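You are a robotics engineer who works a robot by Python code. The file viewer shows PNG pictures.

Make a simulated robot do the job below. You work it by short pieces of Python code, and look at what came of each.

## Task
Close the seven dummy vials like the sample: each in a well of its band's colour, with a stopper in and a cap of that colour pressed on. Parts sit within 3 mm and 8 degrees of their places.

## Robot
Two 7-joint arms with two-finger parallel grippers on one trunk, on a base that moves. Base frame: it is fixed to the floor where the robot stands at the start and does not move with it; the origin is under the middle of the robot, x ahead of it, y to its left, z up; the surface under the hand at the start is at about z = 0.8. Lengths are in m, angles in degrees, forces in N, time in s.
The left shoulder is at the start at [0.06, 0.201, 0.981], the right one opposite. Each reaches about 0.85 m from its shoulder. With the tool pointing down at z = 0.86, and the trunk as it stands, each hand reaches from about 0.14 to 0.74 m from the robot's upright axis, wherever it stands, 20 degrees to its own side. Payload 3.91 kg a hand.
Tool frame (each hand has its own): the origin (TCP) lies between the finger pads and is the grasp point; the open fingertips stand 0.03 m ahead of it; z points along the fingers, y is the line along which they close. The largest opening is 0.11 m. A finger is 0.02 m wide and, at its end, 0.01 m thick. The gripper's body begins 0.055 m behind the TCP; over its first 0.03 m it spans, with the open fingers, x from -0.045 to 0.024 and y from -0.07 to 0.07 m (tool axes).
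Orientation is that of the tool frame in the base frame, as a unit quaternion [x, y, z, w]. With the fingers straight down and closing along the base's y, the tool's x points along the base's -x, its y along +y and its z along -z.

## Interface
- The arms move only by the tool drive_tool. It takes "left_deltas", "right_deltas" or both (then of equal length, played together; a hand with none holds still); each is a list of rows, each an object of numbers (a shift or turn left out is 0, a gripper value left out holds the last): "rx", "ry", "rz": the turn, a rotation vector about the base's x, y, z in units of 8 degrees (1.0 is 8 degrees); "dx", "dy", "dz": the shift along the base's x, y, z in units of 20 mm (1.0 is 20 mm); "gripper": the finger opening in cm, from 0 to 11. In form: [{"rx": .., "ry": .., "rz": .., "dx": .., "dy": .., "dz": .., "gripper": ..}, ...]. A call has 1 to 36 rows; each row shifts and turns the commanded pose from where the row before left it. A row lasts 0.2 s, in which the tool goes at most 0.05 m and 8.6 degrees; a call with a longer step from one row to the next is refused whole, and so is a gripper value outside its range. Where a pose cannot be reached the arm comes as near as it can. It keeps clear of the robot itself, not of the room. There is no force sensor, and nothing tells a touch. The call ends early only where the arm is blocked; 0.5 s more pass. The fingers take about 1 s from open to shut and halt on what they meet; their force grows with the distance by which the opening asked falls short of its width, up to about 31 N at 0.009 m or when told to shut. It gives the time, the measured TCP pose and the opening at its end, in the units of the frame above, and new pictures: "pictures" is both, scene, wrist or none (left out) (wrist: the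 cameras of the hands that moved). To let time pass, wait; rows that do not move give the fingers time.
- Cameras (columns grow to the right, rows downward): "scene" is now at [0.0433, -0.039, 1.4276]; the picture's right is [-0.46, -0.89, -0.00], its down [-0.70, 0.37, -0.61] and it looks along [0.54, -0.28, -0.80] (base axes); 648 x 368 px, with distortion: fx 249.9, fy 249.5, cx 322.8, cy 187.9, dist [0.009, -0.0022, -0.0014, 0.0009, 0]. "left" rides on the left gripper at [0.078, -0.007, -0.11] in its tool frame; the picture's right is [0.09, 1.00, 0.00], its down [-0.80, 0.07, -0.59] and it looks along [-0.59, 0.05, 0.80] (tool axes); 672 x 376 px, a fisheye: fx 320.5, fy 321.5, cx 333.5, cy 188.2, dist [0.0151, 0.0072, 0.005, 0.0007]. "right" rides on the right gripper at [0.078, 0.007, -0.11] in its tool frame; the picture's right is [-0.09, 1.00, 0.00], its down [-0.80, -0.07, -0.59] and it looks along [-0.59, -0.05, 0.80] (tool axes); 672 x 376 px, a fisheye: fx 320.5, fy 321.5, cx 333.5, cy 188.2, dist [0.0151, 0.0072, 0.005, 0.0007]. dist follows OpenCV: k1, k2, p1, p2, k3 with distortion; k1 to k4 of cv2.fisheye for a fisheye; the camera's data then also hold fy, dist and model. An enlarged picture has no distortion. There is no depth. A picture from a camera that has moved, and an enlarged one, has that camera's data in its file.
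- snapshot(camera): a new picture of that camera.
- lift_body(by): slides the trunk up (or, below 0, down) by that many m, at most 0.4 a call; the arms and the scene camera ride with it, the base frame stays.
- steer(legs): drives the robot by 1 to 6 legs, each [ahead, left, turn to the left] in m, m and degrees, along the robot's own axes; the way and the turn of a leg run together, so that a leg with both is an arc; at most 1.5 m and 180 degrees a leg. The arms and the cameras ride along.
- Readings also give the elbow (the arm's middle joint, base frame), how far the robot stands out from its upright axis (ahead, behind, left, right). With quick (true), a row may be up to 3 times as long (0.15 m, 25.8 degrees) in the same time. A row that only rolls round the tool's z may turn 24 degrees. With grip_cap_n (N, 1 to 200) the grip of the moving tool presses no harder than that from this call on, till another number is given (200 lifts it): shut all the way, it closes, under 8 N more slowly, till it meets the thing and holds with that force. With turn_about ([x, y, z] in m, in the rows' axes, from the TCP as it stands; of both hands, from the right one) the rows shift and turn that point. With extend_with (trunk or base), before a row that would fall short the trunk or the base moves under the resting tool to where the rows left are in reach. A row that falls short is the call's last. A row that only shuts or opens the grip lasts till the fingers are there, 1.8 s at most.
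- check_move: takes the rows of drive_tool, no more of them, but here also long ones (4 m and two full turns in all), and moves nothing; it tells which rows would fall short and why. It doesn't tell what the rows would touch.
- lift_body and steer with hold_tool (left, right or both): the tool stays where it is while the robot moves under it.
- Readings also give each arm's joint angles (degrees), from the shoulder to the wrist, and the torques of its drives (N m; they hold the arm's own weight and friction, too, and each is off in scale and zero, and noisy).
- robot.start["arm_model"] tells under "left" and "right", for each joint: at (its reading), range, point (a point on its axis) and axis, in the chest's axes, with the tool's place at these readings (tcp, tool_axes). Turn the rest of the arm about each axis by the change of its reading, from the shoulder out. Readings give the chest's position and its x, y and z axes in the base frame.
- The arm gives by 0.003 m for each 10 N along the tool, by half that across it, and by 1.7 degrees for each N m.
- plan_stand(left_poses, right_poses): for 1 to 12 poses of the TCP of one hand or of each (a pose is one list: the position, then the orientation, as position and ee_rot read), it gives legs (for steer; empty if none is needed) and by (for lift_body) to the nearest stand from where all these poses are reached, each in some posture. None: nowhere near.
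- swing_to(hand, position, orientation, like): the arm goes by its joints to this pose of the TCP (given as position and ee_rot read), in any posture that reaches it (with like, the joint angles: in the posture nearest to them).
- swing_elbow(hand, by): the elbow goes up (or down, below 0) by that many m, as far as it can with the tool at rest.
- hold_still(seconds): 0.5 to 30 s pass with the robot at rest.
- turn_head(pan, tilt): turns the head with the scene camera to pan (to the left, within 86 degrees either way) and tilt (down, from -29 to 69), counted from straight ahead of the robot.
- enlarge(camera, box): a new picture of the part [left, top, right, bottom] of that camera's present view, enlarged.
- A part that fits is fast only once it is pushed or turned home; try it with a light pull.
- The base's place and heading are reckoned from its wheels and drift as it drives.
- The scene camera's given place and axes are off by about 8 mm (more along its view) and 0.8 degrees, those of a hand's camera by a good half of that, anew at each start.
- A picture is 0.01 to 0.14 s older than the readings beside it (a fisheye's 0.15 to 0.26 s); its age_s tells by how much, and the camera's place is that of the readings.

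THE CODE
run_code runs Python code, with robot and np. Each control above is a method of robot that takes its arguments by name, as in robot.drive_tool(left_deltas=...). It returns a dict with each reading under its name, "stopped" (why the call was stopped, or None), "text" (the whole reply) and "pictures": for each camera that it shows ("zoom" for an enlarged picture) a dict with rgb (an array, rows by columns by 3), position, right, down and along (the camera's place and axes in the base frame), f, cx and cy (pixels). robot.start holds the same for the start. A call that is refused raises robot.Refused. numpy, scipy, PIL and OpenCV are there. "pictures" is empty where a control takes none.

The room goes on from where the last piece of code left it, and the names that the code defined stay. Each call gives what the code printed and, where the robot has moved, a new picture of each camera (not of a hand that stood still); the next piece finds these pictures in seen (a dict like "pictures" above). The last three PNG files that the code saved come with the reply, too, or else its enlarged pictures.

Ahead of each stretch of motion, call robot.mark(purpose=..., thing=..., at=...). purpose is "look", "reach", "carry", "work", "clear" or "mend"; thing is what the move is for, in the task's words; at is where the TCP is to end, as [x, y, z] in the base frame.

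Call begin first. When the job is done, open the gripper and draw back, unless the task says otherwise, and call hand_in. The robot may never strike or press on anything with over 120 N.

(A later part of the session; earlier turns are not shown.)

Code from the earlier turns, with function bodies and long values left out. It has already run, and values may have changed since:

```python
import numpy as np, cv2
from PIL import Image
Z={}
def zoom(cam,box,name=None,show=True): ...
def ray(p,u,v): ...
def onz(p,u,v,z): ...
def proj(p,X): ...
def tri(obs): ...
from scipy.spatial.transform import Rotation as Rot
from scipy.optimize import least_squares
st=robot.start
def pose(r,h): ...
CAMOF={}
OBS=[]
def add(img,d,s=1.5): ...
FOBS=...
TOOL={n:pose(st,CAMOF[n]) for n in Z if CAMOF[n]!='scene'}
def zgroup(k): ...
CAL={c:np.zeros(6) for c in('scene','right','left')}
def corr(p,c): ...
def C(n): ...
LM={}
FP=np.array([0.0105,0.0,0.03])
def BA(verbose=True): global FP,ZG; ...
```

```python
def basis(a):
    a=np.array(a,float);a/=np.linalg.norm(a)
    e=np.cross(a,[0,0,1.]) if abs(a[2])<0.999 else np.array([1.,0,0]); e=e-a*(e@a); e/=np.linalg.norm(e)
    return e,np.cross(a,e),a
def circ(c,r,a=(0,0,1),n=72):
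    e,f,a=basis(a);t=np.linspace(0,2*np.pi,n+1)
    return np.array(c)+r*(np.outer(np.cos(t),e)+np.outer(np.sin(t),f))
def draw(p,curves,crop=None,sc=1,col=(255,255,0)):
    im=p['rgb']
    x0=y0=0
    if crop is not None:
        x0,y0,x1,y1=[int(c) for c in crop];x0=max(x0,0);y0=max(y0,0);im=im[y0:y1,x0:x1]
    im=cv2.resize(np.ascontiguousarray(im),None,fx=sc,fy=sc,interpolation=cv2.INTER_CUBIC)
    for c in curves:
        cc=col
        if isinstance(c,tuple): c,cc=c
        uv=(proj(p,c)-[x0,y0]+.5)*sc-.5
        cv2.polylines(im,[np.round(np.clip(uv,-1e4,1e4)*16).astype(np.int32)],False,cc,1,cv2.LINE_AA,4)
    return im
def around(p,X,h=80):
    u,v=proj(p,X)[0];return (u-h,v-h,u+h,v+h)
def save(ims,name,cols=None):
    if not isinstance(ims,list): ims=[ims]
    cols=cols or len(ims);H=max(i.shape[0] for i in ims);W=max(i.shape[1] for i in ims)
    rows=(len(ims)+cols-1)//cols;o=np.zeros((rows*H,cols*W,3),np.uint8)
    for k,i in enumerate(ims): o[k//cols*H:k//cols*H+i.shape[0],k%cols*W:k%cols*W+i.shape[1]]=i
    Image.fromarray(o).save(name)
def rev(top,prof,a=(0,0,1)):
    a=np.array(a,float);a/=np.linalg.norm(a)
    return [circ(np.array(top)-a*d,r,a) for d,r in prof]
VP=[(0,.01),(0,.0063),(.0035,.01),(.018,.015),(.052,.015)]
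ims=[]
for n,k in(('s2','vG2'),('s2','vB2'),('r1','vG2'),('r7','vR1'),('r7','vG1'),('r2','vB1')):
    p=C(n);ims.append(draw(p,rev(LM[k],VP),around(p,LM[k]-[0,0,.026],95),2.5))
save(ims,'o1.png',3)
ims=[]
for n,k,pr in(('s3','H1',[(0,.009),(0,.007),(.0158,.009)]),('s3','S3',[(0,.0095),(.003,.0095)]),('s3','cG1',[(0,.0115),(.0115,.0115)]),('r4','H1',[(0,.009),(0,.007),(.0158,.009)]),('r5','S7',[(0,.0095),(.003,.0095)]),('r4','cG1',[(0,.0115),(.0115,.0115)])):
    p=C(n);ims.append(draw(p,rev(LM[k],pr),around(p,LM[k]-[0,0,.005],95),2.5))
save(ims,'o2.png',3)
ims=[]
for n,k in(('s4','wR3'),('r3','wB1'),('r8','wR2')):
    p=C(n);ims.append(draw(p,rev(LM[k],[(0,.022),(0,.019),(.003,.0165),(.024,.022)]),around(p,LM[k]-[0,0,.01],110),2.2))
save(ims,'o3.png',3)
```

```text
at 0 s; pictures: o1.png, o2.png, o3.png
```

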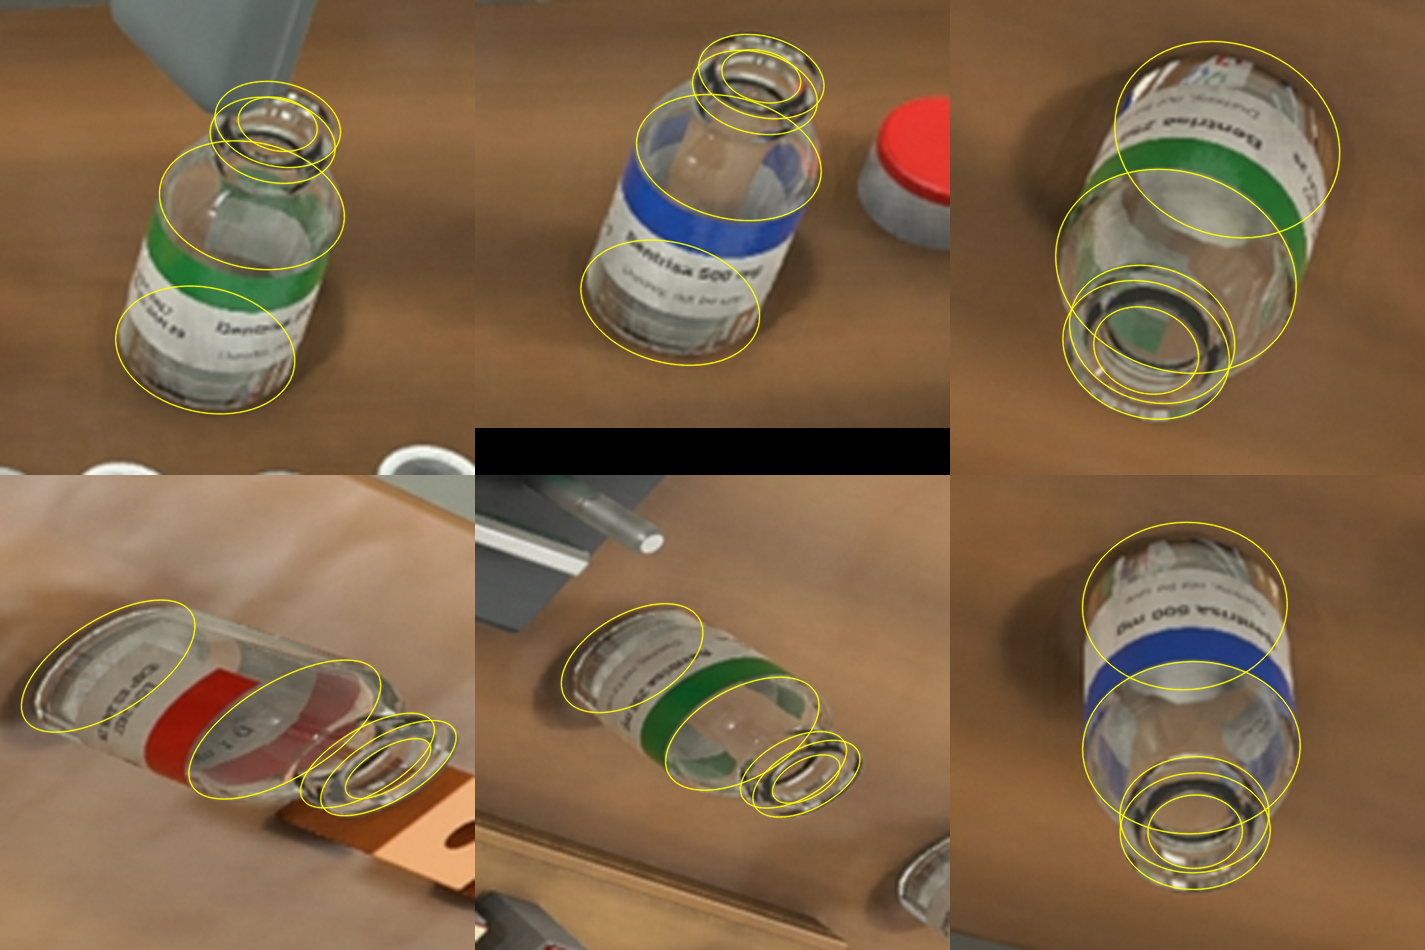

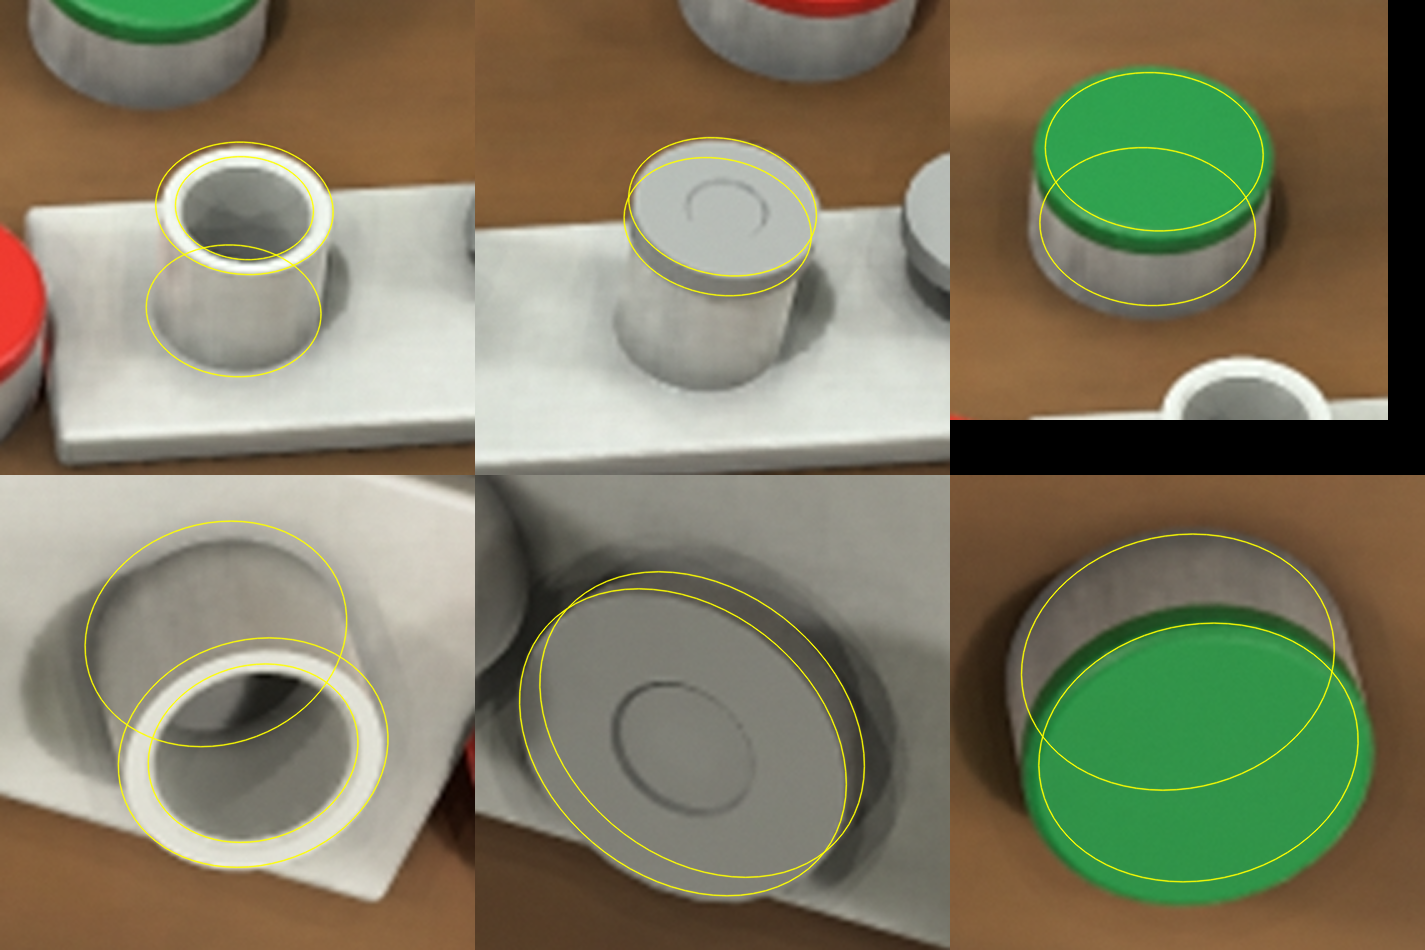

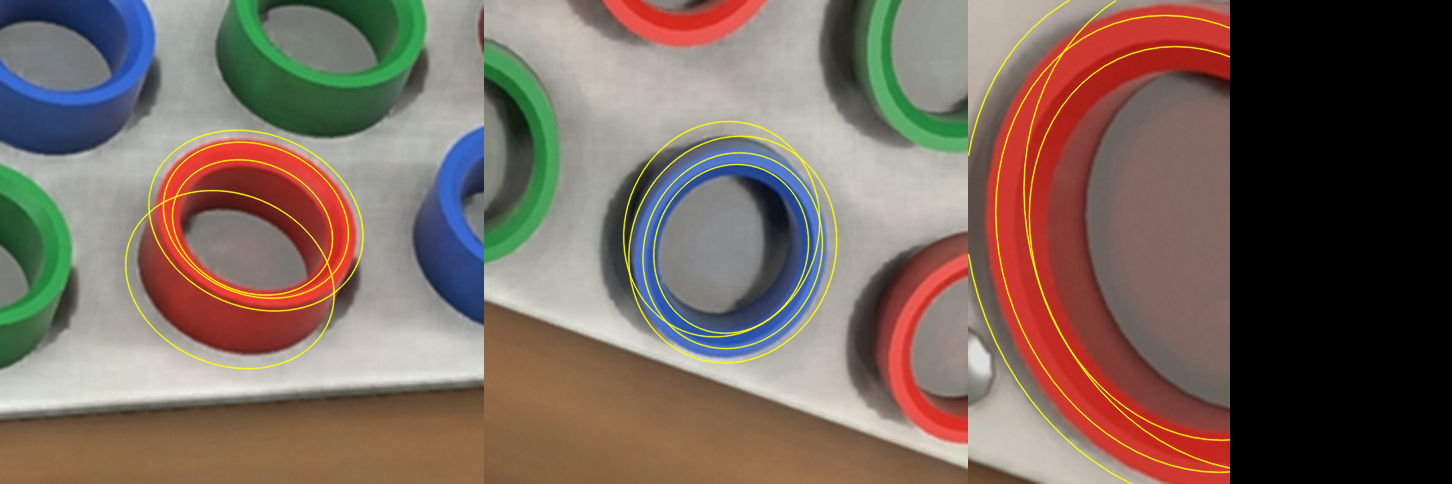

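```python
from scipy.spatial.transform import Slerp
R0=np.diag([-1.,1,-1])
def RY(yaw): return Rot.from_euler('z',yaw,degrees=True).as_matrix()@R0
CMD={h:[*pose(st,h),11.0] for h in('left','right')}
CMD['left'][1]=R0.copy();CMD['right'][1]=R0.copy()
LOG=[st];last=st
def plan(h,wps,start=None,blend=0.4,wmax=36.):
    # wps: list of (pos,R or None,grip or None,speed m/s)
    p,R,g=start or CMD[h];dt=0.02
    P=[p];Q=[Rot.from_matrix(R).as_quat()];G=[g]
    segs=[]
    for p2,R2,g2,v in wps:
        p2=np.array(p2,float);R2=R if R2 is None else R2;g2=g if g2 is None else g2
        rv=Rot.from_matrix(R2@R.T).as_rotvec()
        T=max(np.linalg.norm(p2-p)/v,np.degrees(np.linalg.norm(rv))/wmax,dt);n=int(np.ceil(T/dt))
        for i in range(1,n+1):
            s=i/n;P.append(p+(p2-p)*s);q=(Rot.from_rotvec(rv*s)*Rot.from_matrix(R)).as_quat()
            Q.append(q if q@Q[-1]>0 else -q);G.append(g2)
        p,R,g=p2,R2,g2
    k=max(int(blend/dt),1);A=np.hstack([P,Q]);A=np.vstack([A[:1]]*(k-1)+[A]+[A[-1:]]*(k-1))
    A=np.stack([np.convolve(A[:,j],np.ones(k)/k,'valid') for j in range(7)],1)
    G=[G[min(max(i-k//2,0),len(G)-1)] for i in range(len(A))]
    n=int(np.ceil((len(A)-1)*dt/0.2));ii=np.round(np.linspace(0,len(A)-1,n+1)).astype(int)
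    rows=[]
    for a,b in zip(ii[:-1],ii[1:]):
        d=(A[b,:3]-A[a,:3])/0.02;rv=np.degrees((Rot.from_quat(A[b,3:])*Rot.from_quat(A[a,3:]).inv()).as_rotvec())/8
        rows.append(dict(dx=float(d[0]),dy=float(d[1]),dz=float(d[2]),rx=float(rv[0]),ry=float(rv[1]),rz=float(rv[2]),gripper=float(G[b])))
    return rows,[p,R,g]
def report(r,hs):
    for h in hs:
        t,R=pose(r,h)
        print(h,'t=%.1f'%r['time'],'pos',t,'err mm',((t-CMD[h][0])*1000).round(1),'rot err',np.degrees(Rot.from_matrix(R@CMD[h][1].T).as_rotvec()).round(2),'w',r[h+'_width'],'q',r[h+'_joint angles'],'tau',r[h+'_joint torques'])
    if r['stopped']: print('STOPPED',r['stopped'],r['text'])
def drive(rows,ends,**kw):
    global last
    n=max(len(v) for v in rows.values())
    for h in rows: rows[h]=rows[h]+[{}]*(n-len(rows[h]))
    for i in range(0,n,36):
        r=robot.drive_tool(**{h+'_deltas':v[i:i+36] for h,v in rows.items()},**kw)
        if r['stopped']: break
    for h in ends: CMD[h]=ends[h]
    last=r;LOG.append(r);report(r,rows)
    if r['stopped']: raise RuntimeError('stopped')
    return r
def go(h,wps,blend=0.4,**kw):
    rows,e=plan(h,wps,blend=blend);return drive({h:rows},{h:e},**kw)
def grip(h,g,**kw):
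    return drive({h:[dict(gripper=float(g))]},{h:[CMD[h][0],CMD[h][1],g]},**kw)
def chk(h,poses):
    p,R,g=CMD[h];rows=[]
    for p2,R2 in poses:
        d=(np.array(p2)-p)/.02;rv=np.degrees(Rot.from_matrix(R2@R.T).as_rotvec())/8
        rows.append(dict(dx=d[0],dy=d[1],dz=d[2],rx=rv[0],ry=rv[1],rz=rv[2]));p,R=np.array(p2),R2
    r=robot.check_move(**{h+'_deltas':[{k:float(v) for k,v in a.items()} for a in rows]});print(r['text']);return r
def at(k,z): return np.array([LM[k][0],LM[k][1],z])
r=chk('right',[(at('vB1',.856),RY(-23)),(at('wB1',.86),RY(-23)),(at('vR3',.856),RY(-23)),(at('wR2',.86),RY(-23)),(at('vB2',.856),RY(-50)),(at('wB2',.86),RY(-23)),(at('S7',.836),RY(67)),(at('cG2',.83),RY(0)),(at('cR3',.83),RY(-23))])
print(r.keys())
r=chk('left',[(at('vR1',.856),RY(-23)),(at('wR1',.92),RY(-40)),(at('wR1',.86),RY(-40)),(at('vR2',.856),RY(-23)),(at('wR3',.86),RY(-50))])
```

```text
every row is in reach
dict_keys(['stopped', 'text', 'every row is in reach', 'pictures'])
left hand would fall short: row 2, 3, 5 (row 2: the arm would meet the other arm; short by 0.01 m and 0.0 degrees; another posture of the arm reaches the last pose; with extend_with the robot looks for a place from which the rows are in reach)
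at 0 s; pictures: scene
```

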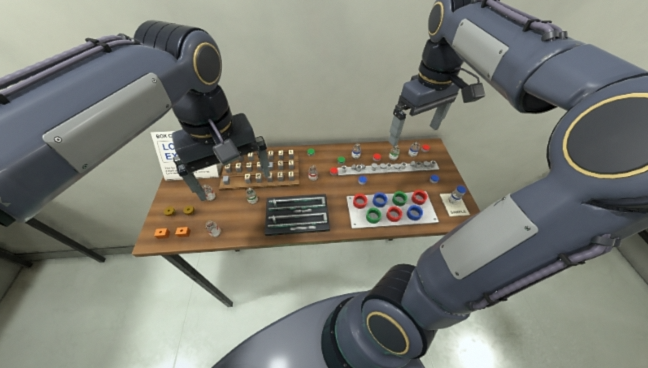

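```python
robot.mark(purpose='reach',thing='blue vial',at=at('vB1',.857).tolist())
r=go('right',[(at('vB1',.95),RY(-23),4.6,.16),(at('vB1',.905),None,None,.10)])
def hz(h,name,X,half=56):
    # enlarged hand picture round the world point X
    r=robot.snapshot(camera=h) if h not in hz.c or hz.c[h][0]!=len(LOG) else None
    if r is not None: hz.c[h]=(len(LOG),r['pictures'][h])
    p=hz.c[h][1];u,v=proj(corr(p,CAL[h]),X)[0];H,W=p['rgb'].shape[:2]
    hw,hh=(half,half) if h!='scene' else (half,half*372/648)
    u=np.clip(u,hw,W-hw);v=np.clip(v,hh,H-hh)
    zoom(h,[int(u-hw),int(v-hh),int(u+hw),int(v+hh)],name);CAMOF[name]=h
    if h!='scene': TOOL[name]=pose(last,h)
    return C(name)
hz.c={}
def camtool(h):
    t,R=pose(last,h);p=hz.c[h][1]
    print('cam in tool',(R.T@(p['position']-t)*1000).round(1),R.T@p['right'],R.T@p['along'],'cmd',(CMD[h][1].T@(p['position']-CMD[h][0])*1000).round(1))
p=hz('right','a1',at('vB1',.85),75);camtool('right')
t,R=pose(last,'right');w=last['right_width']
def fing(t,R,w):
    return [(t+np.array([[FP[0],s*(w/2),-.0],[FP[0],s*w/2,.03],[-FP[0],s*w/2,.03],[-FP[0],s*w/2,0]])@R.T,(0,255,255)) for s in(-1,1)]
save(draw(p,rev(LM['vB1'],VP)+fing(t,R,w),sc=1.5),'o1.png')
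```

```text
right t=3.5 pos [ 0.537  -0.4306  0.906 ] err mm [-2.1  0.7  1. ] rot err [-0.22  0.05  0.04] w 0.0457 q [0.1, 40.4, -35.9, 66.6, 4.8, 69.3, -5.4] tau [-5.33, -15.05, -0.69, -5.73, -0.05, 0.04, 0.05]
cam in tool [  78.     6.8 -110. ] [-0.0878  0.9961 -0.0023] [-0.5905 -0.0501  0.8055] cmd [  80.4    7.  -110.9]
at 4 s; pictures: scene, right, o1.png
```

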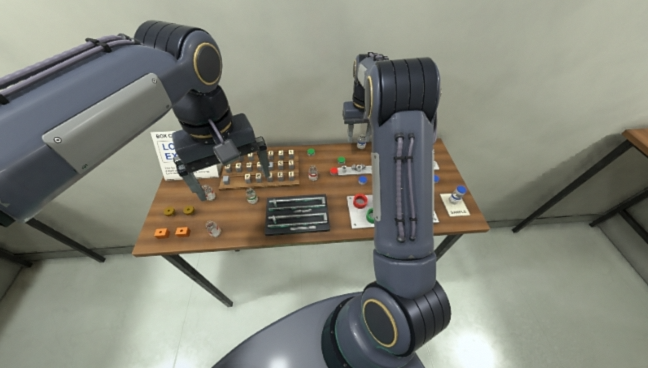

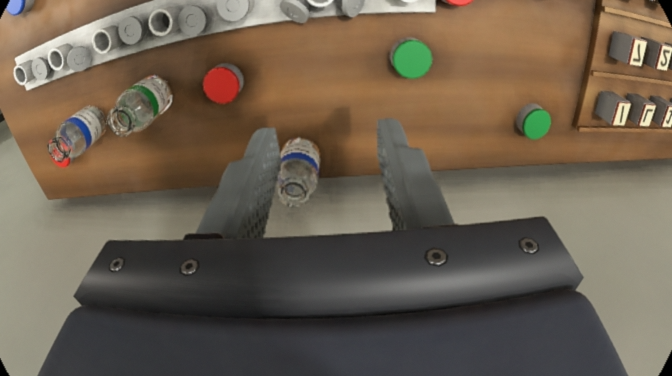

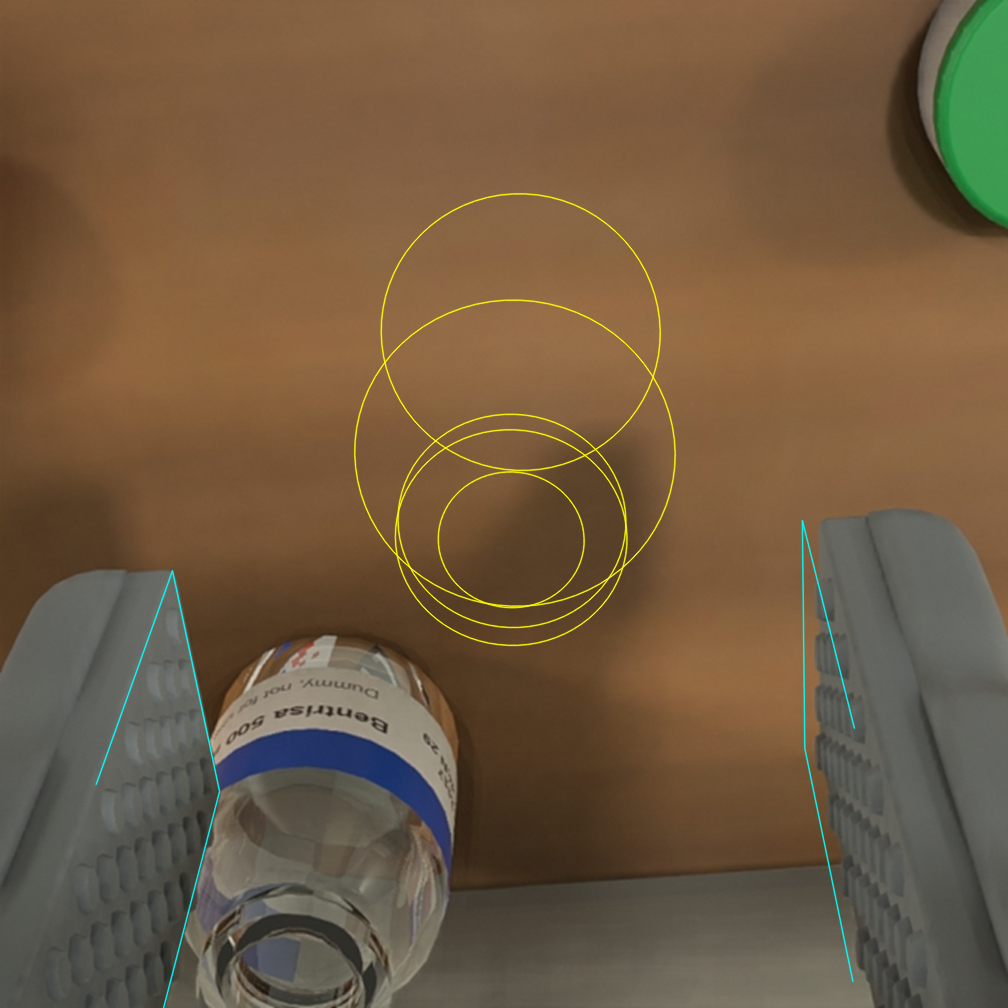

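```python
def marks(p,keys,sc=2):
    im=draw(p,[],sc=sc)
    for k in keys:
        u,v=(proj(p,LM[k])[0]+.5)*sc-.5
        if 0<u<im.shape[1] and 0<v<im.shape[0]:
            cv2.drawMarker(im,(int(round(u)),int(round(v))),(255,255,0),cv2.MARKER_CROSS,8,1);cv2.putText(im,k,(int(u)+5,int(v)-5),0,.4,(0,255,255),1)
    return im
save(marks(corr(hz.c['right'][1],CAL['right']),LM),'o1.png')
p=zoom('scene',[320,125,400,172],'s8');CAMOF['s8']='scene'
save(marks(C('s8'),LM,1.5),'o2.png')
p=hz('right','a2',LM['vB1']+[.035,-.035,0],60)
save(draw(p,[],sc=1),'o3.png')
```

```text
at 4 s; pictures: o1.png, o2.png, o3.png
```

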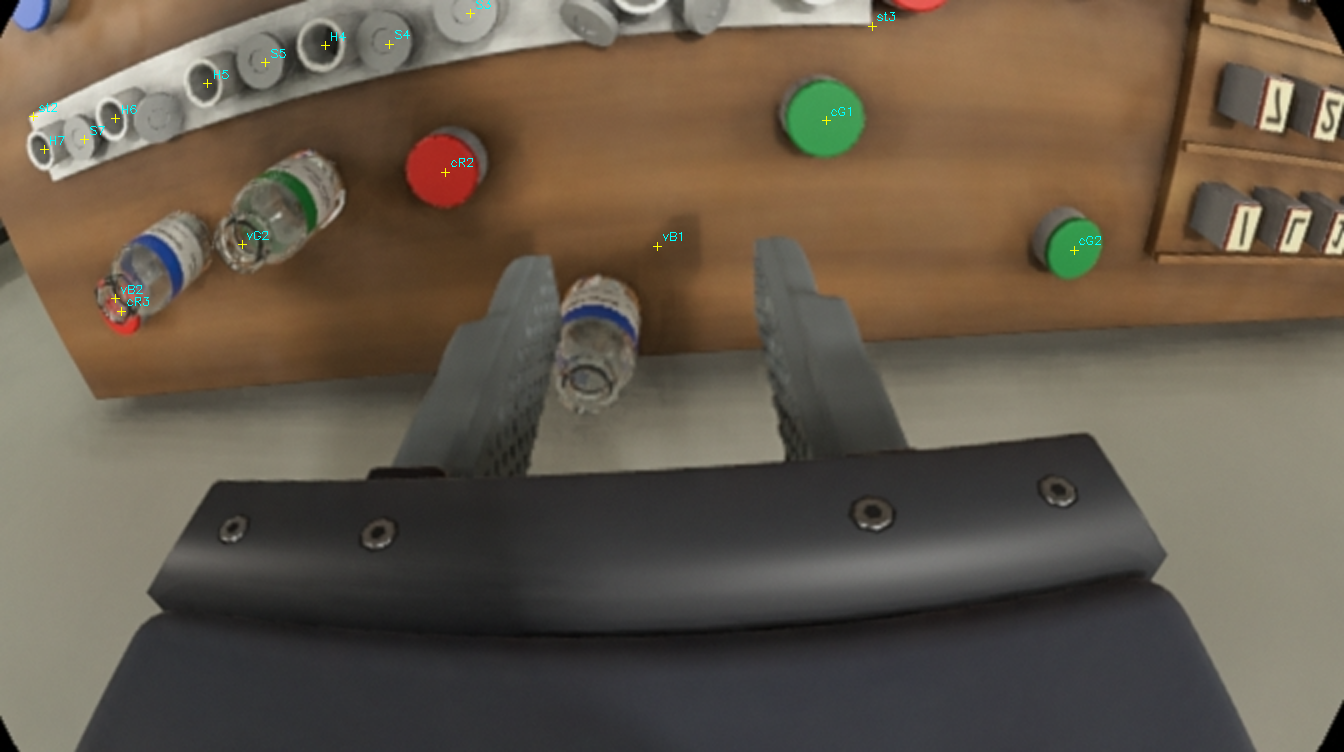

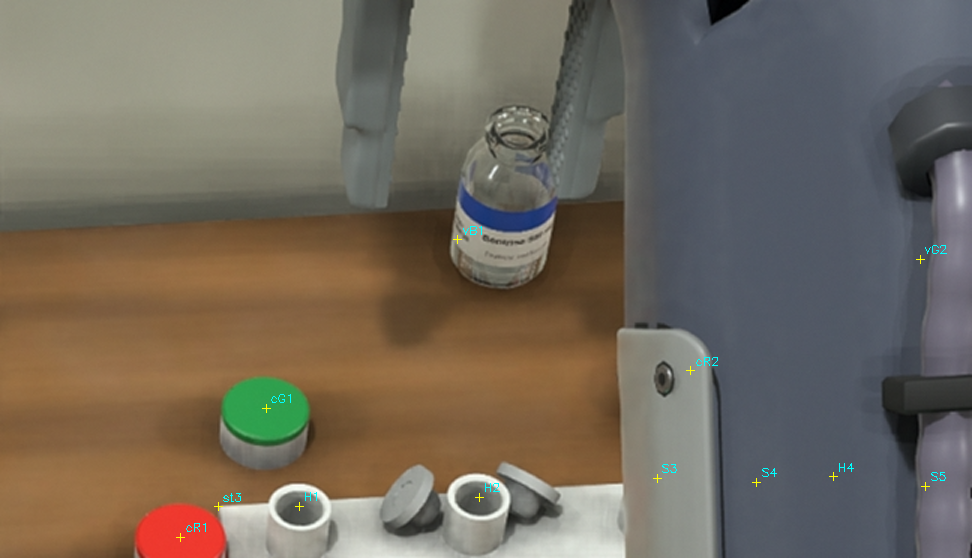

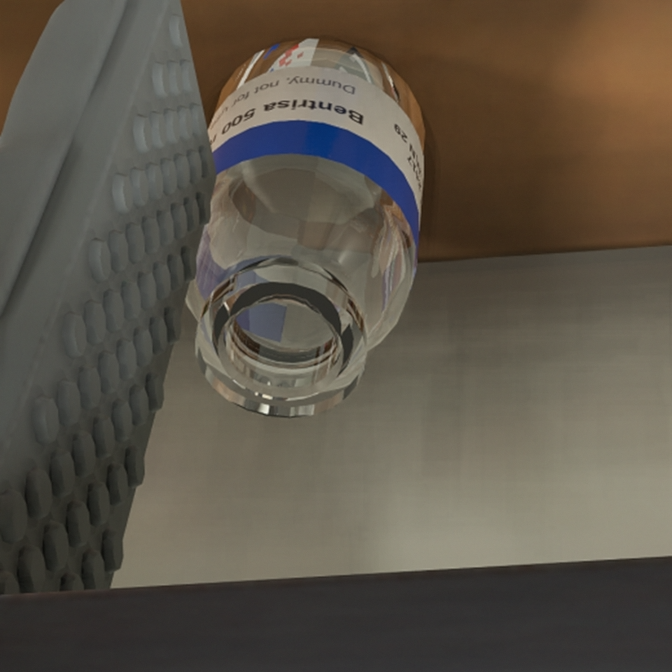

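```python
print(tri([(C('s8'),518/1.5,122/1.5),(C('a2'),283,343)]))
print(onz(C('a2'),283,343,.8496))
hz('right','a3',LM['S4']*.5+LM['cR2']*.5,56);hz('right','a4',LM['H2']*.6+LM['cG1']*.4,80);hz('right','a5',LM['H6'],60)
```

```text
(array([ 0.5691, -0.4711,  0.8535]), [0.3, 0.3])
[ 0.5712 -0.4733  0.8496]
at 4 s; pictures: 038_zoom.png, 039_zoom.png, 040_zoom.png
```

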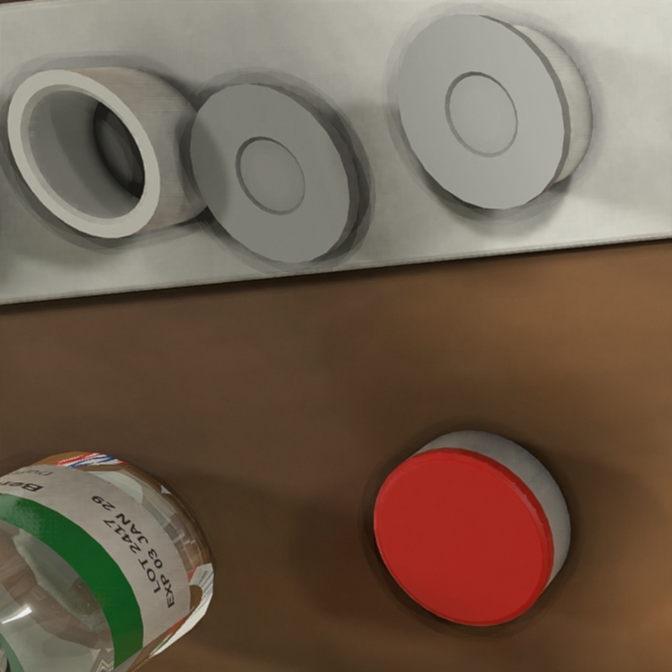

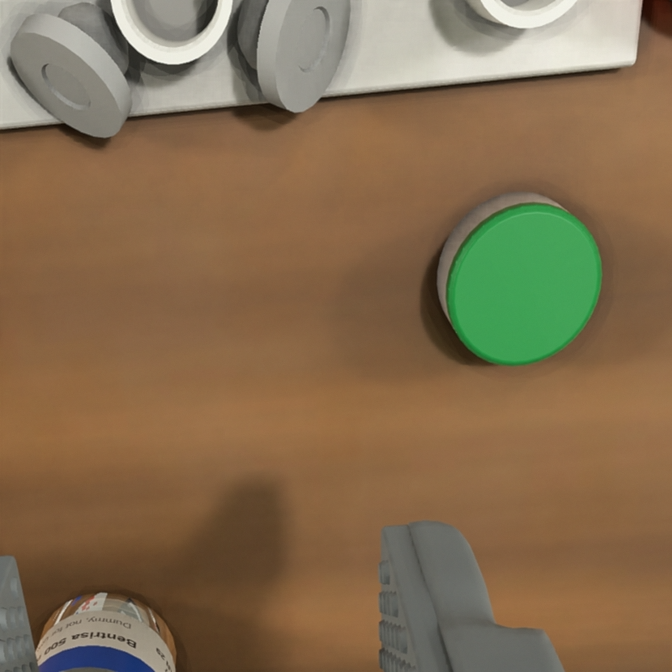

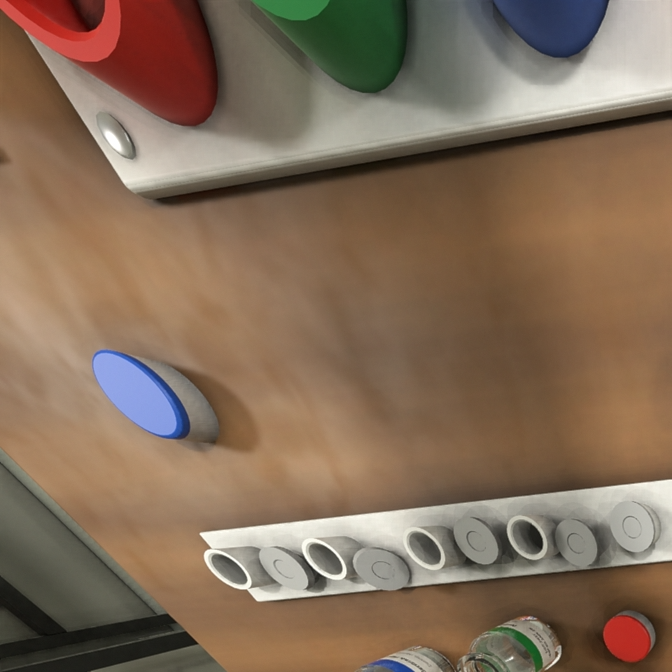

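```python
OBS[:]=[o for o in OBS if not o[1].startswith('v')]
V0={k:LM[k].copy() for k in LM if k[0]=='v'}
add('a3',dict(H4=(84,153),S4=(270,175),S3=(481,114),cR2=(460,541)),2.5)
add('a4',dict(cG1=(525,285),st3=(635,66)),2)
add('a5',dict(H7=(228,568),S7=(284,568),H6=(325,558),H5=(424,548),S5=(476,540),H4=(527,538),S4=(576,542),S3=(632,526),cB2=(137,395),st2=(200,532)),1.5)
FOBS+=[('a1','right',.046,(1,-1),172/1.5,570/1.5),('a1','right',.046,(-1,-1),219/1.5,790/1.5),('a1','right',.046,(1,1),820/1.5,519/1.5)]
import inspect
BA()
print({k:v for k,v in last.items() if k not in('pictures','text')})
print(tri([(C('s8'),518/1.5,122/1.5),(C('a2'),283,343)]))
LM['vB1']=tri([(C('s8'),518/1.5,122/1.5),(C('a2'),283,343)])[0]
VP=[(0,.01),(.0035,.01),(.016,.015),(.054,.015)]
save([draw(C(n),rev(LM['vB1'],VP),around(C(n),LM['vB1']-[0,0,.025],h),s) for n,h,s in(('a2',220,1.6),('s8',88,4))],'o1.png')
```

```text
cost 41.855008259066565 357
scene [ 2.7 -2.  -4. ] [-0.04 -0.02 -0.17] sd [1.9 2.4 1.7] [0.17 0.13 0.1 ]
right [3.4 2.7 9.5] [ 0.3  -0.17 -0.17] sd [0.3 0.5 1.5] [0.08 0.06 0.09]
left [-2.7  5.9  0.5] [-0.6  -0.4  -0.07] sd [0.5 0.7 1.6] [0.14 0.1  0.08]
[0.0095 0.0006 0.0301] {'zH': 0.8195, 'zS': 0.8146, 'zbl': 0.8207, 'zc': 0.8117, 'zch': 0.8098, 'znut': 0.8176, 'zpin': 0.8455, 'zpl_': 0.8035, 'zsc_': 0.8065, 'zst': 0.8037, 'zw': 0.8274}
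[('fr1', (-1, -1), array([3.5, 0.4])), ('fl1', (1, -1), array([4.5, 0.8])), ('a1', (1, -1), array([-3.1,  0.4])), ('a1', (1, 1), array([-5.2, -0.3]))]
{'stopped': None, 'time': 3.5, 'left_position': [0.3765, -0.0286, 1.0861], 'left_ee_rot': [0.001, 1.0, 0.001, 0.0], 'left_width': 0.1099, 'left_joint angles': [-47.1, 26.5, -2.1, 80.3, -13.1, 87.8, 47.3], 'left_joint torques': [-3.07, -10.03, 1.79, -7.11, 0.04, 0.0, -0.07], 'left_elbow': [0.1607, 0.2014, 1.3022], 'right_position': [0.537, -0.4306, 0.906], 'right_ee_rot': [0.199, 0.98, -0.002, 0.0], 'right_width': 0.0457, 'right_joint angles': [0.1, 40.4, -35.9, 66.6, 4.8, 69.3, -5.4], 'right_joint torques': [-5.33, -15.05, -0.69, -5.73, -0.05, 0.04, 0.05], 'right_elbow': [0.2775, -0.2876, 1.2234], "right joints allow a turn about the tool's z of": [200.0, -180.0], 'trunk travel left (down, up)': [-0.425, 0.165], 'robot x, y, heading': [-0.0021, -0.0009, -0.0], 'stands out': [0.588, 0.287, 0.298, 0.491], 'chest position': [0.0023, -0.0014, 0.9803], 'chest axes': [[1.0, 0.0, -0.002], [0.0, 1.0, 0.0009], [0.002, -0.0009, 1.0]], 'head pan, tilt': [-27.7, 52.6]}
(array([ 0.566 , -0.4692,  0.8587]), [0.0, 0.0])
at 4 s; pictures: o1.png
```

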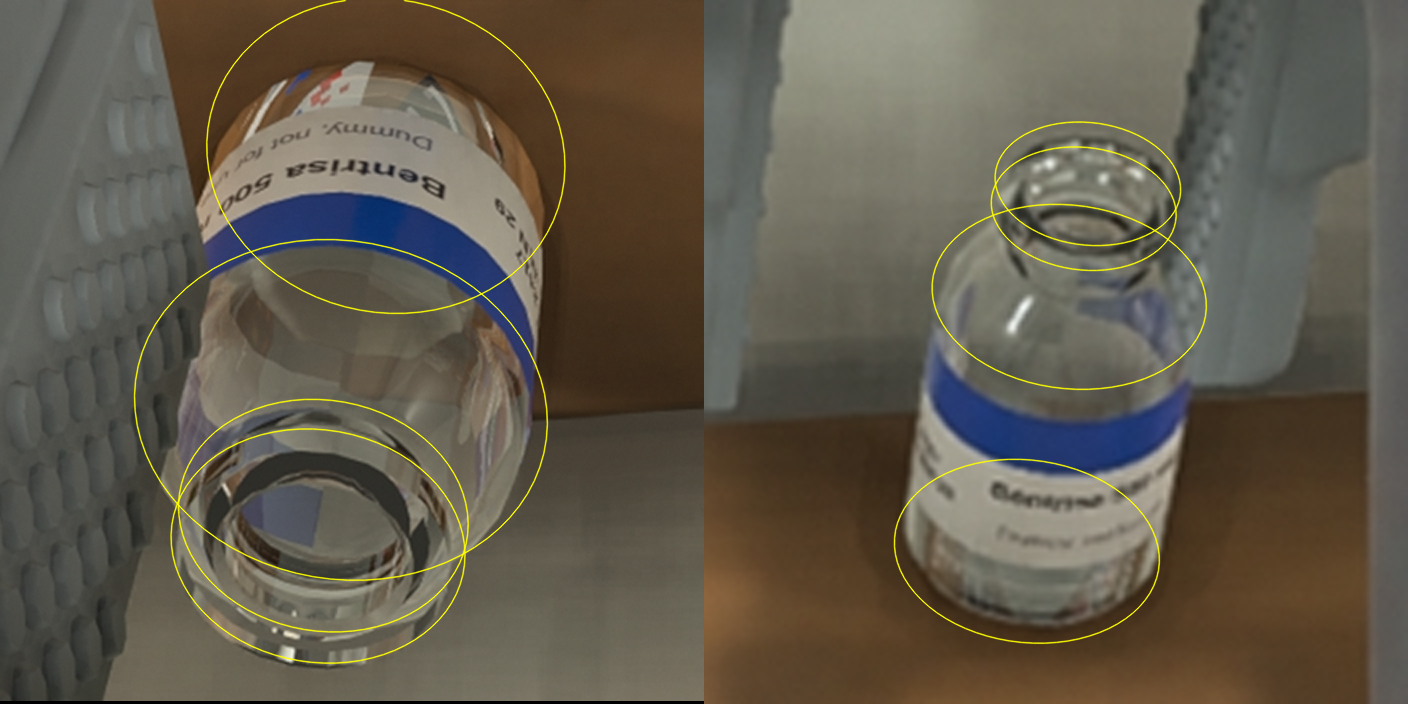

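```python
from scipy.ndimage import map_coordinates,gaussian_filter
CH=dict(B=np.array([-.5,-.5,1]),G=np.array([-.5,1,-.5]),R=np.array([1,-.7,-.3]))
def edgefit(views,model,x0,Ns=(25,12,6,4),prior=None,thr=1.2,ret=False,fs=1.0):
    # model(x,i,p,xref)-> list of (P,Pin,chan): Pin is a point just on the 'high' side; chan None = any colour edge
    x=np.array(x0,float);ims=[gaussian_filter(p['rgb'].astype(float),(1,1,0)) for p in views]
    for N in Ns:
        M=[];xr=x.copy()
        for i,p in enumerate(views):
            H,W=ims[i].shape[:2]
            for j,(P,Pin,ch) in enumerate(model(x,i,p,xr)):
                if len(P)<3: continue
                uv=proj(p,P);tg=np.gradient(uv,axis=0);n=np.stack([-tg[:,1],tg[:,0]],1);n/=np.linalg.norm(n,axis=1,keepdims=True)+1e-9
                n*=np.sign(((proj(p,Pin)-uv)*n).sum(1))[:,None]
                s=np.arange(-N-1,N+1.01,.5);xy=uv[:,None]+s[None,:,None]*n[:,None]
                pr=np.stack([map_coordinates(ims[i][...,c],[xy[...,1],xy[...,0]],order=1,mode='nearest') for c in range(3)],-1)
                g=np.gradient(pr,axis=1)*2
                g=np.linalg.norm(g,axis=2) if ch is None else g@ch
                gw=g*np.exp(-.5*(s/(N*1.0))**2);k=gw[:,1:-1].argmax(1)+1;ar=np.arange(len(k))
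                a,b,c=g[ar,k-1],g[ar,k],g[ar,k+1];off=np.clip(.5*(a-c)/np.minimum(a-2*b+c,-1e-6),-1,1)
                ok=(b>thr)&(k>1)&(k<len(s)-2)&(uv[:,0]>3)&(uv[:,0]<W-3)&(uv[:,1]>3)&(uv[:,1]<H-3)
                if 'mask' in p: ok&=p['mask'][np.clip(uv[:,1].astype(int),0,H-1),np.clip(uv[:,0].astype(int),0,W-1)]
                M.append((i,j,ok,uv+(s[k]+off*.5)[:,None]*n,n))
        def res(x):
            cs={i:model(x,i,views[i],xr) for i in {m[0] for m in M}}
            r=[((proj(views[i],cs[i][j][0])-e)*n).sum(1)[ok] for i,j,ok,e,n in M]
            if prior is not None:r.append(prior(x))
            return np.concatenate(r)
        s=least_squares(res,x,loss='cauchy',f_scale=max(N/5,fs),x_scale='jac');x=s.x
    q=(round(float(np.median(np.abs(s.fun))),2),len(s.fun))
    return x,q
def arc(c,r,p,a=(0,0,1),half=60,n=30,far=False,cref=None,aref=None):
    # arc of a circle centred on the side facing (or away from) the camera
    a=np.array(a,float);a/=np.linalg.norm(a)
    d=p['position']-(c if cref is None else cref);d=d-a*(d@a);d/=np.linalg.norm(d)
    if far:d=-d
    t=np.radians(np.linspace(-half,half,n));rad=np.outer(np.cos(t),d)+np.outer(np.sin(t),np.cross(a,d))
    return np.array(c)+r*rad,rad
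ZT=0.7997;ez=np.array([0,0,1.])
def band(base,h1,h2,col,p,r=.0151,a=ez):
    o=[]
    for h,s in((h1,1),(h2,-1)):
        P,rad=arc(base+a*h,r,p,a,half=62);o.append((P,P+s*a*.001,CH[col]))
    return o
sets={'vG2':['s2','r1','a3'],'vB2':['s2'],'vG1':['s5','s6','r6','r7','l1'],'vR3':['s7','fl1'],'vB1':['s1','r2']}
keys=list(sets);vw=[(k,C(n)) for k in keys for n in sets[k]]
def mdl(x,i,p,xr):
    k=vw[i][0];j=keys.index(k);return band(np.array([x[3+2*j],x[4+2*j],ZT]),x[0],x[1],k[1],p,x[2])
x0=np.concatenate([[.023,.03,.015]]+[V0[k][:2] for k in keys])
x,q=edgefit([v[1] for v in vw],mdl,x0,Ns=(16,10,6,4));print(x,q,x-x0)
save([draw(p,[c[0] for c in mdl(x,i,p,x)]+[(c,(0,255,255)) for c in rev([x[3+2*keys.index(k)],x[4+2*keys.index(k)],ZT+.053],[(0,.01),(.053,.015)])],around(p,V0[k]-[0,0,.022],100),1.7) for i,(k,p) in enumerate(vw)],'o1.png',4)
```

```text
[ 0.0248  0.0325  0.0144  0.4721 -0.5422  0.4532 -0.612   0.522  -0.0524  0.5188 -0.2555  0.5385 -0.4313] (0.39, 760) [ 0.0018  0.0025 -0.0006 -0.0008  0.0007 -0.0004  0.0001 -0.0005 -0.0004 -0.0006 -0.0003 -0.0007  0.0001]
at 4 s; pictures: o1.png
```

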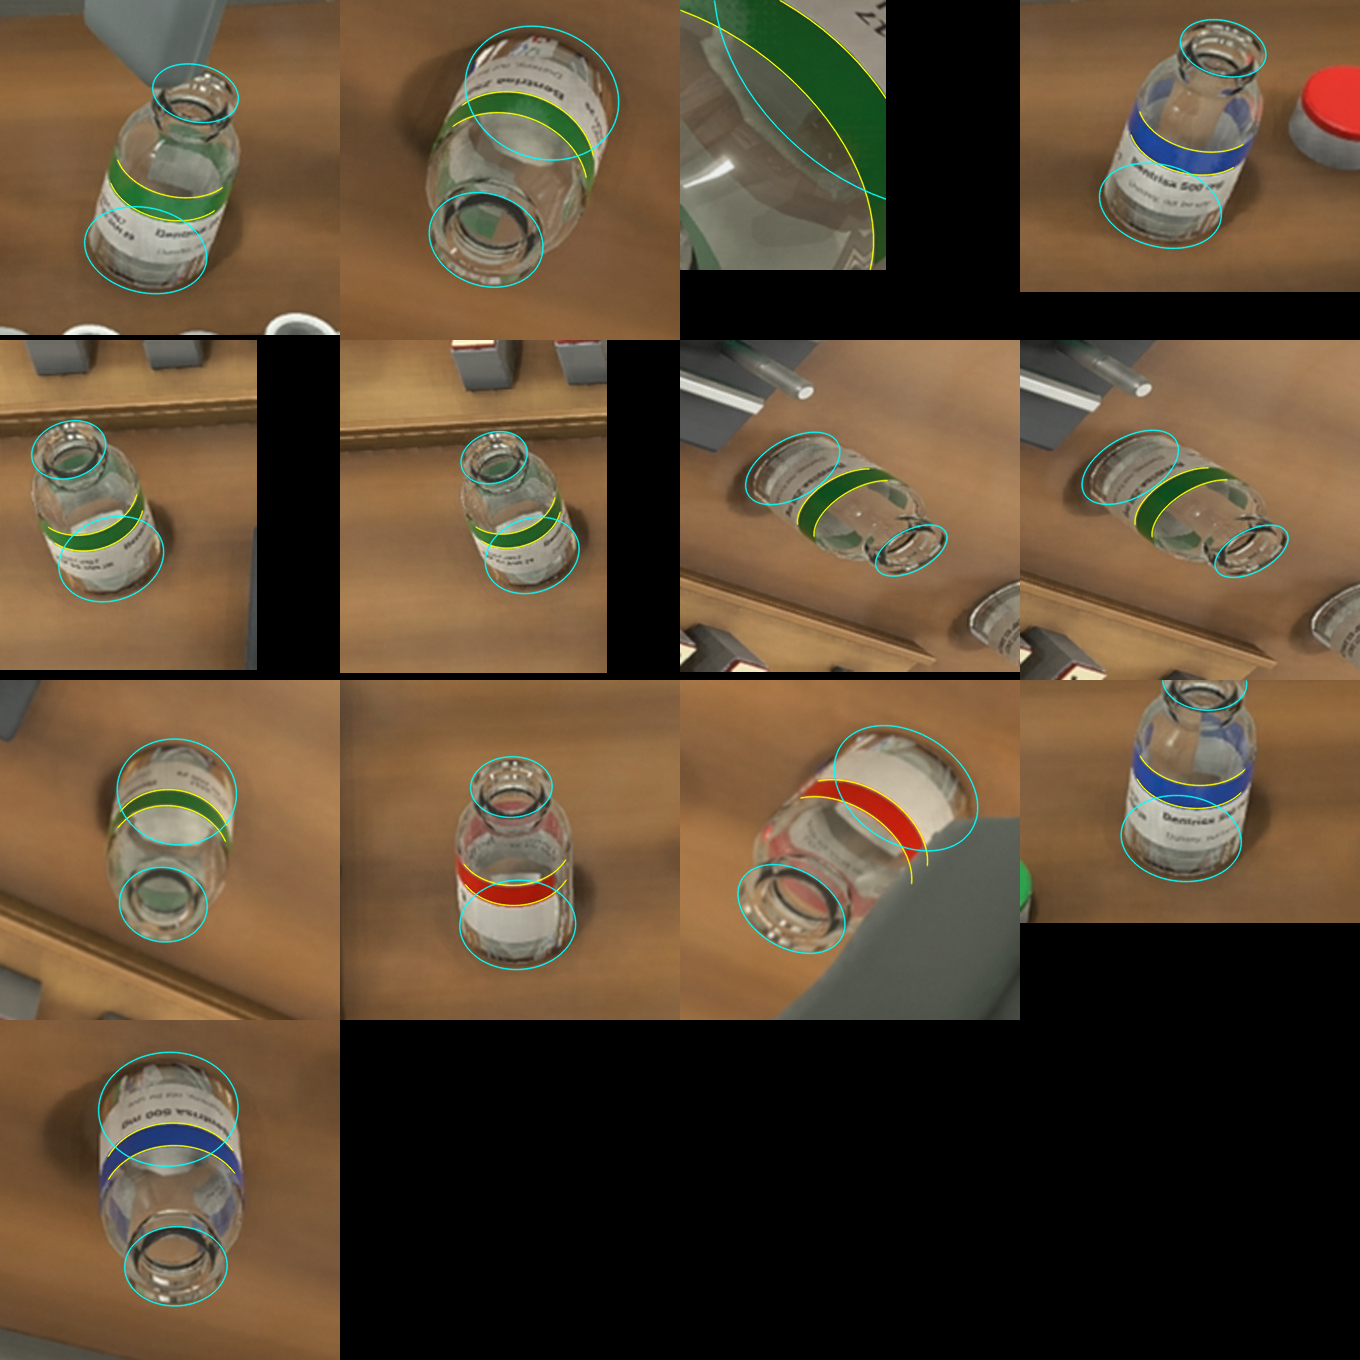

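```python
HB1,HB2,RB=x[:3]
for j,k in enumerate(keys): LM[k]=np.array([x[3+2*j],x[4+2*j],ZT+.053])
VP=[(0,.01),(.0035,.01),(.015,.0143),(.053,.0143)]
def fitvial(k,ps,x0=None,z=None,Ns=(30,16,8,4),show='o1.png',upd=True):
    z=ZT if z is None else z
    x0=LM[k][:2] if x0 is None else x0
    m=lambda x,i,p,xr: band(np.array([x[0],x[1],z]),HB1,HB2,k[1],p,RB)
    x,q=edgefit(ps,m,x0,Ns);top=np.array([x[0],x[1],z+.053]);print(k,top,'shift',((x-x0)*1000).round(1),q)
    if upd: LM[k]=top
    ims=[]
    for i,p in enumerate(ps):
        h=p['f']*.036/((top-p['position'])@p['along'])
        ims.append(draw(p,[c[0] for c in m(x,i,p,x)]+[(c,(0,255,255)) for c in rev(top,[(0,.01),(.053,.0143)])],around(p,top-[0,0,.024],h),300/h))
    if show: save(ims,show)
    return top
fitvial('vB1',[C('s8')],x0=[.5695,-.472],upd=False);fitvial('vB1',[C('a2')],x0=[.5695,-.472],upd=False)
fitvial('vB1',[C('a2'),C('s8')],x0=[.5695,-.472])
WK=['wR1','wB1','wG1','wR2','wG2','wR3','wB2']
def wellm(c,zt,zb,ro,ri,col,p):
    o=[];top=np.array([c[0],c[1],zt])
    P,rad=arc(top,ro,p,half=80,far=True);o.append((P,P-rad*.001,CH[col]))
    P,rad=arc(np.array([c[0],c[1],zb]),ro,p,half=60);o.append((P,P-rad*.001,CH[col]))
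    P,rad=arc(np.array([c[0],c[1],zb]),ri,p,half=45,far=True);o.append((P,P+rad*.001,CH[col]))
    P,rad=arc(top-[0,0,.002],ri,p,half=45);o.append((P,P+rad*.001,CH[col]))
    return o
vw=[(k,C(n)) for k in WK for n in('s4','r3')]
def mdl(x,i,p,xr):
    k=vw[i][0];j=WK.index(k);return wellm(x[4+2*j:6+2*j],x[0],x[1],x[2],x[3],k[1],p)
x0=np.concatenate([[.826,.8037,.0203,.0158]]+[LM[k][:2] for k in WK])
x,q=edgefit([v[1] for v in vw],mdl,x0,Ns=(6,4,3));print(x[:4],q,((x-x0)*1000).round(1))
save([draw(C(n),[c[0] for i,(k,p) in enumerate(vw) if i%2==j for c in mdl(x,i,p,x)],(0,40,648,460),1.4) for j,n in enumerate(('s4','r3'))],'o2.png',1)
```

```text
vB1 [ 0.5702 -0.473   0.8527] shift [ 0.7 -1. ] (0.12, 60)
vB1 [ 0.5706 -0.4733  0.8527] shift [ 1.1 -1.3] (0.4, 58)
vB1 [ 0.5706 -0.4733  0.8527] shift [ 1.1 -1.3] (0.6, 118)
[0.8253 0.8056 0.0203 0.0154] (0.33, 1668) [-0.7  1.9  0.  -0.4  1.4  0.5  0.9 -0.2  0.9 -0.5  0.5 -0.2  0.4 -0.   0.6 -0.6  0.4 -0.6]
at 4 s; pictures: o1.png, o2.png
```

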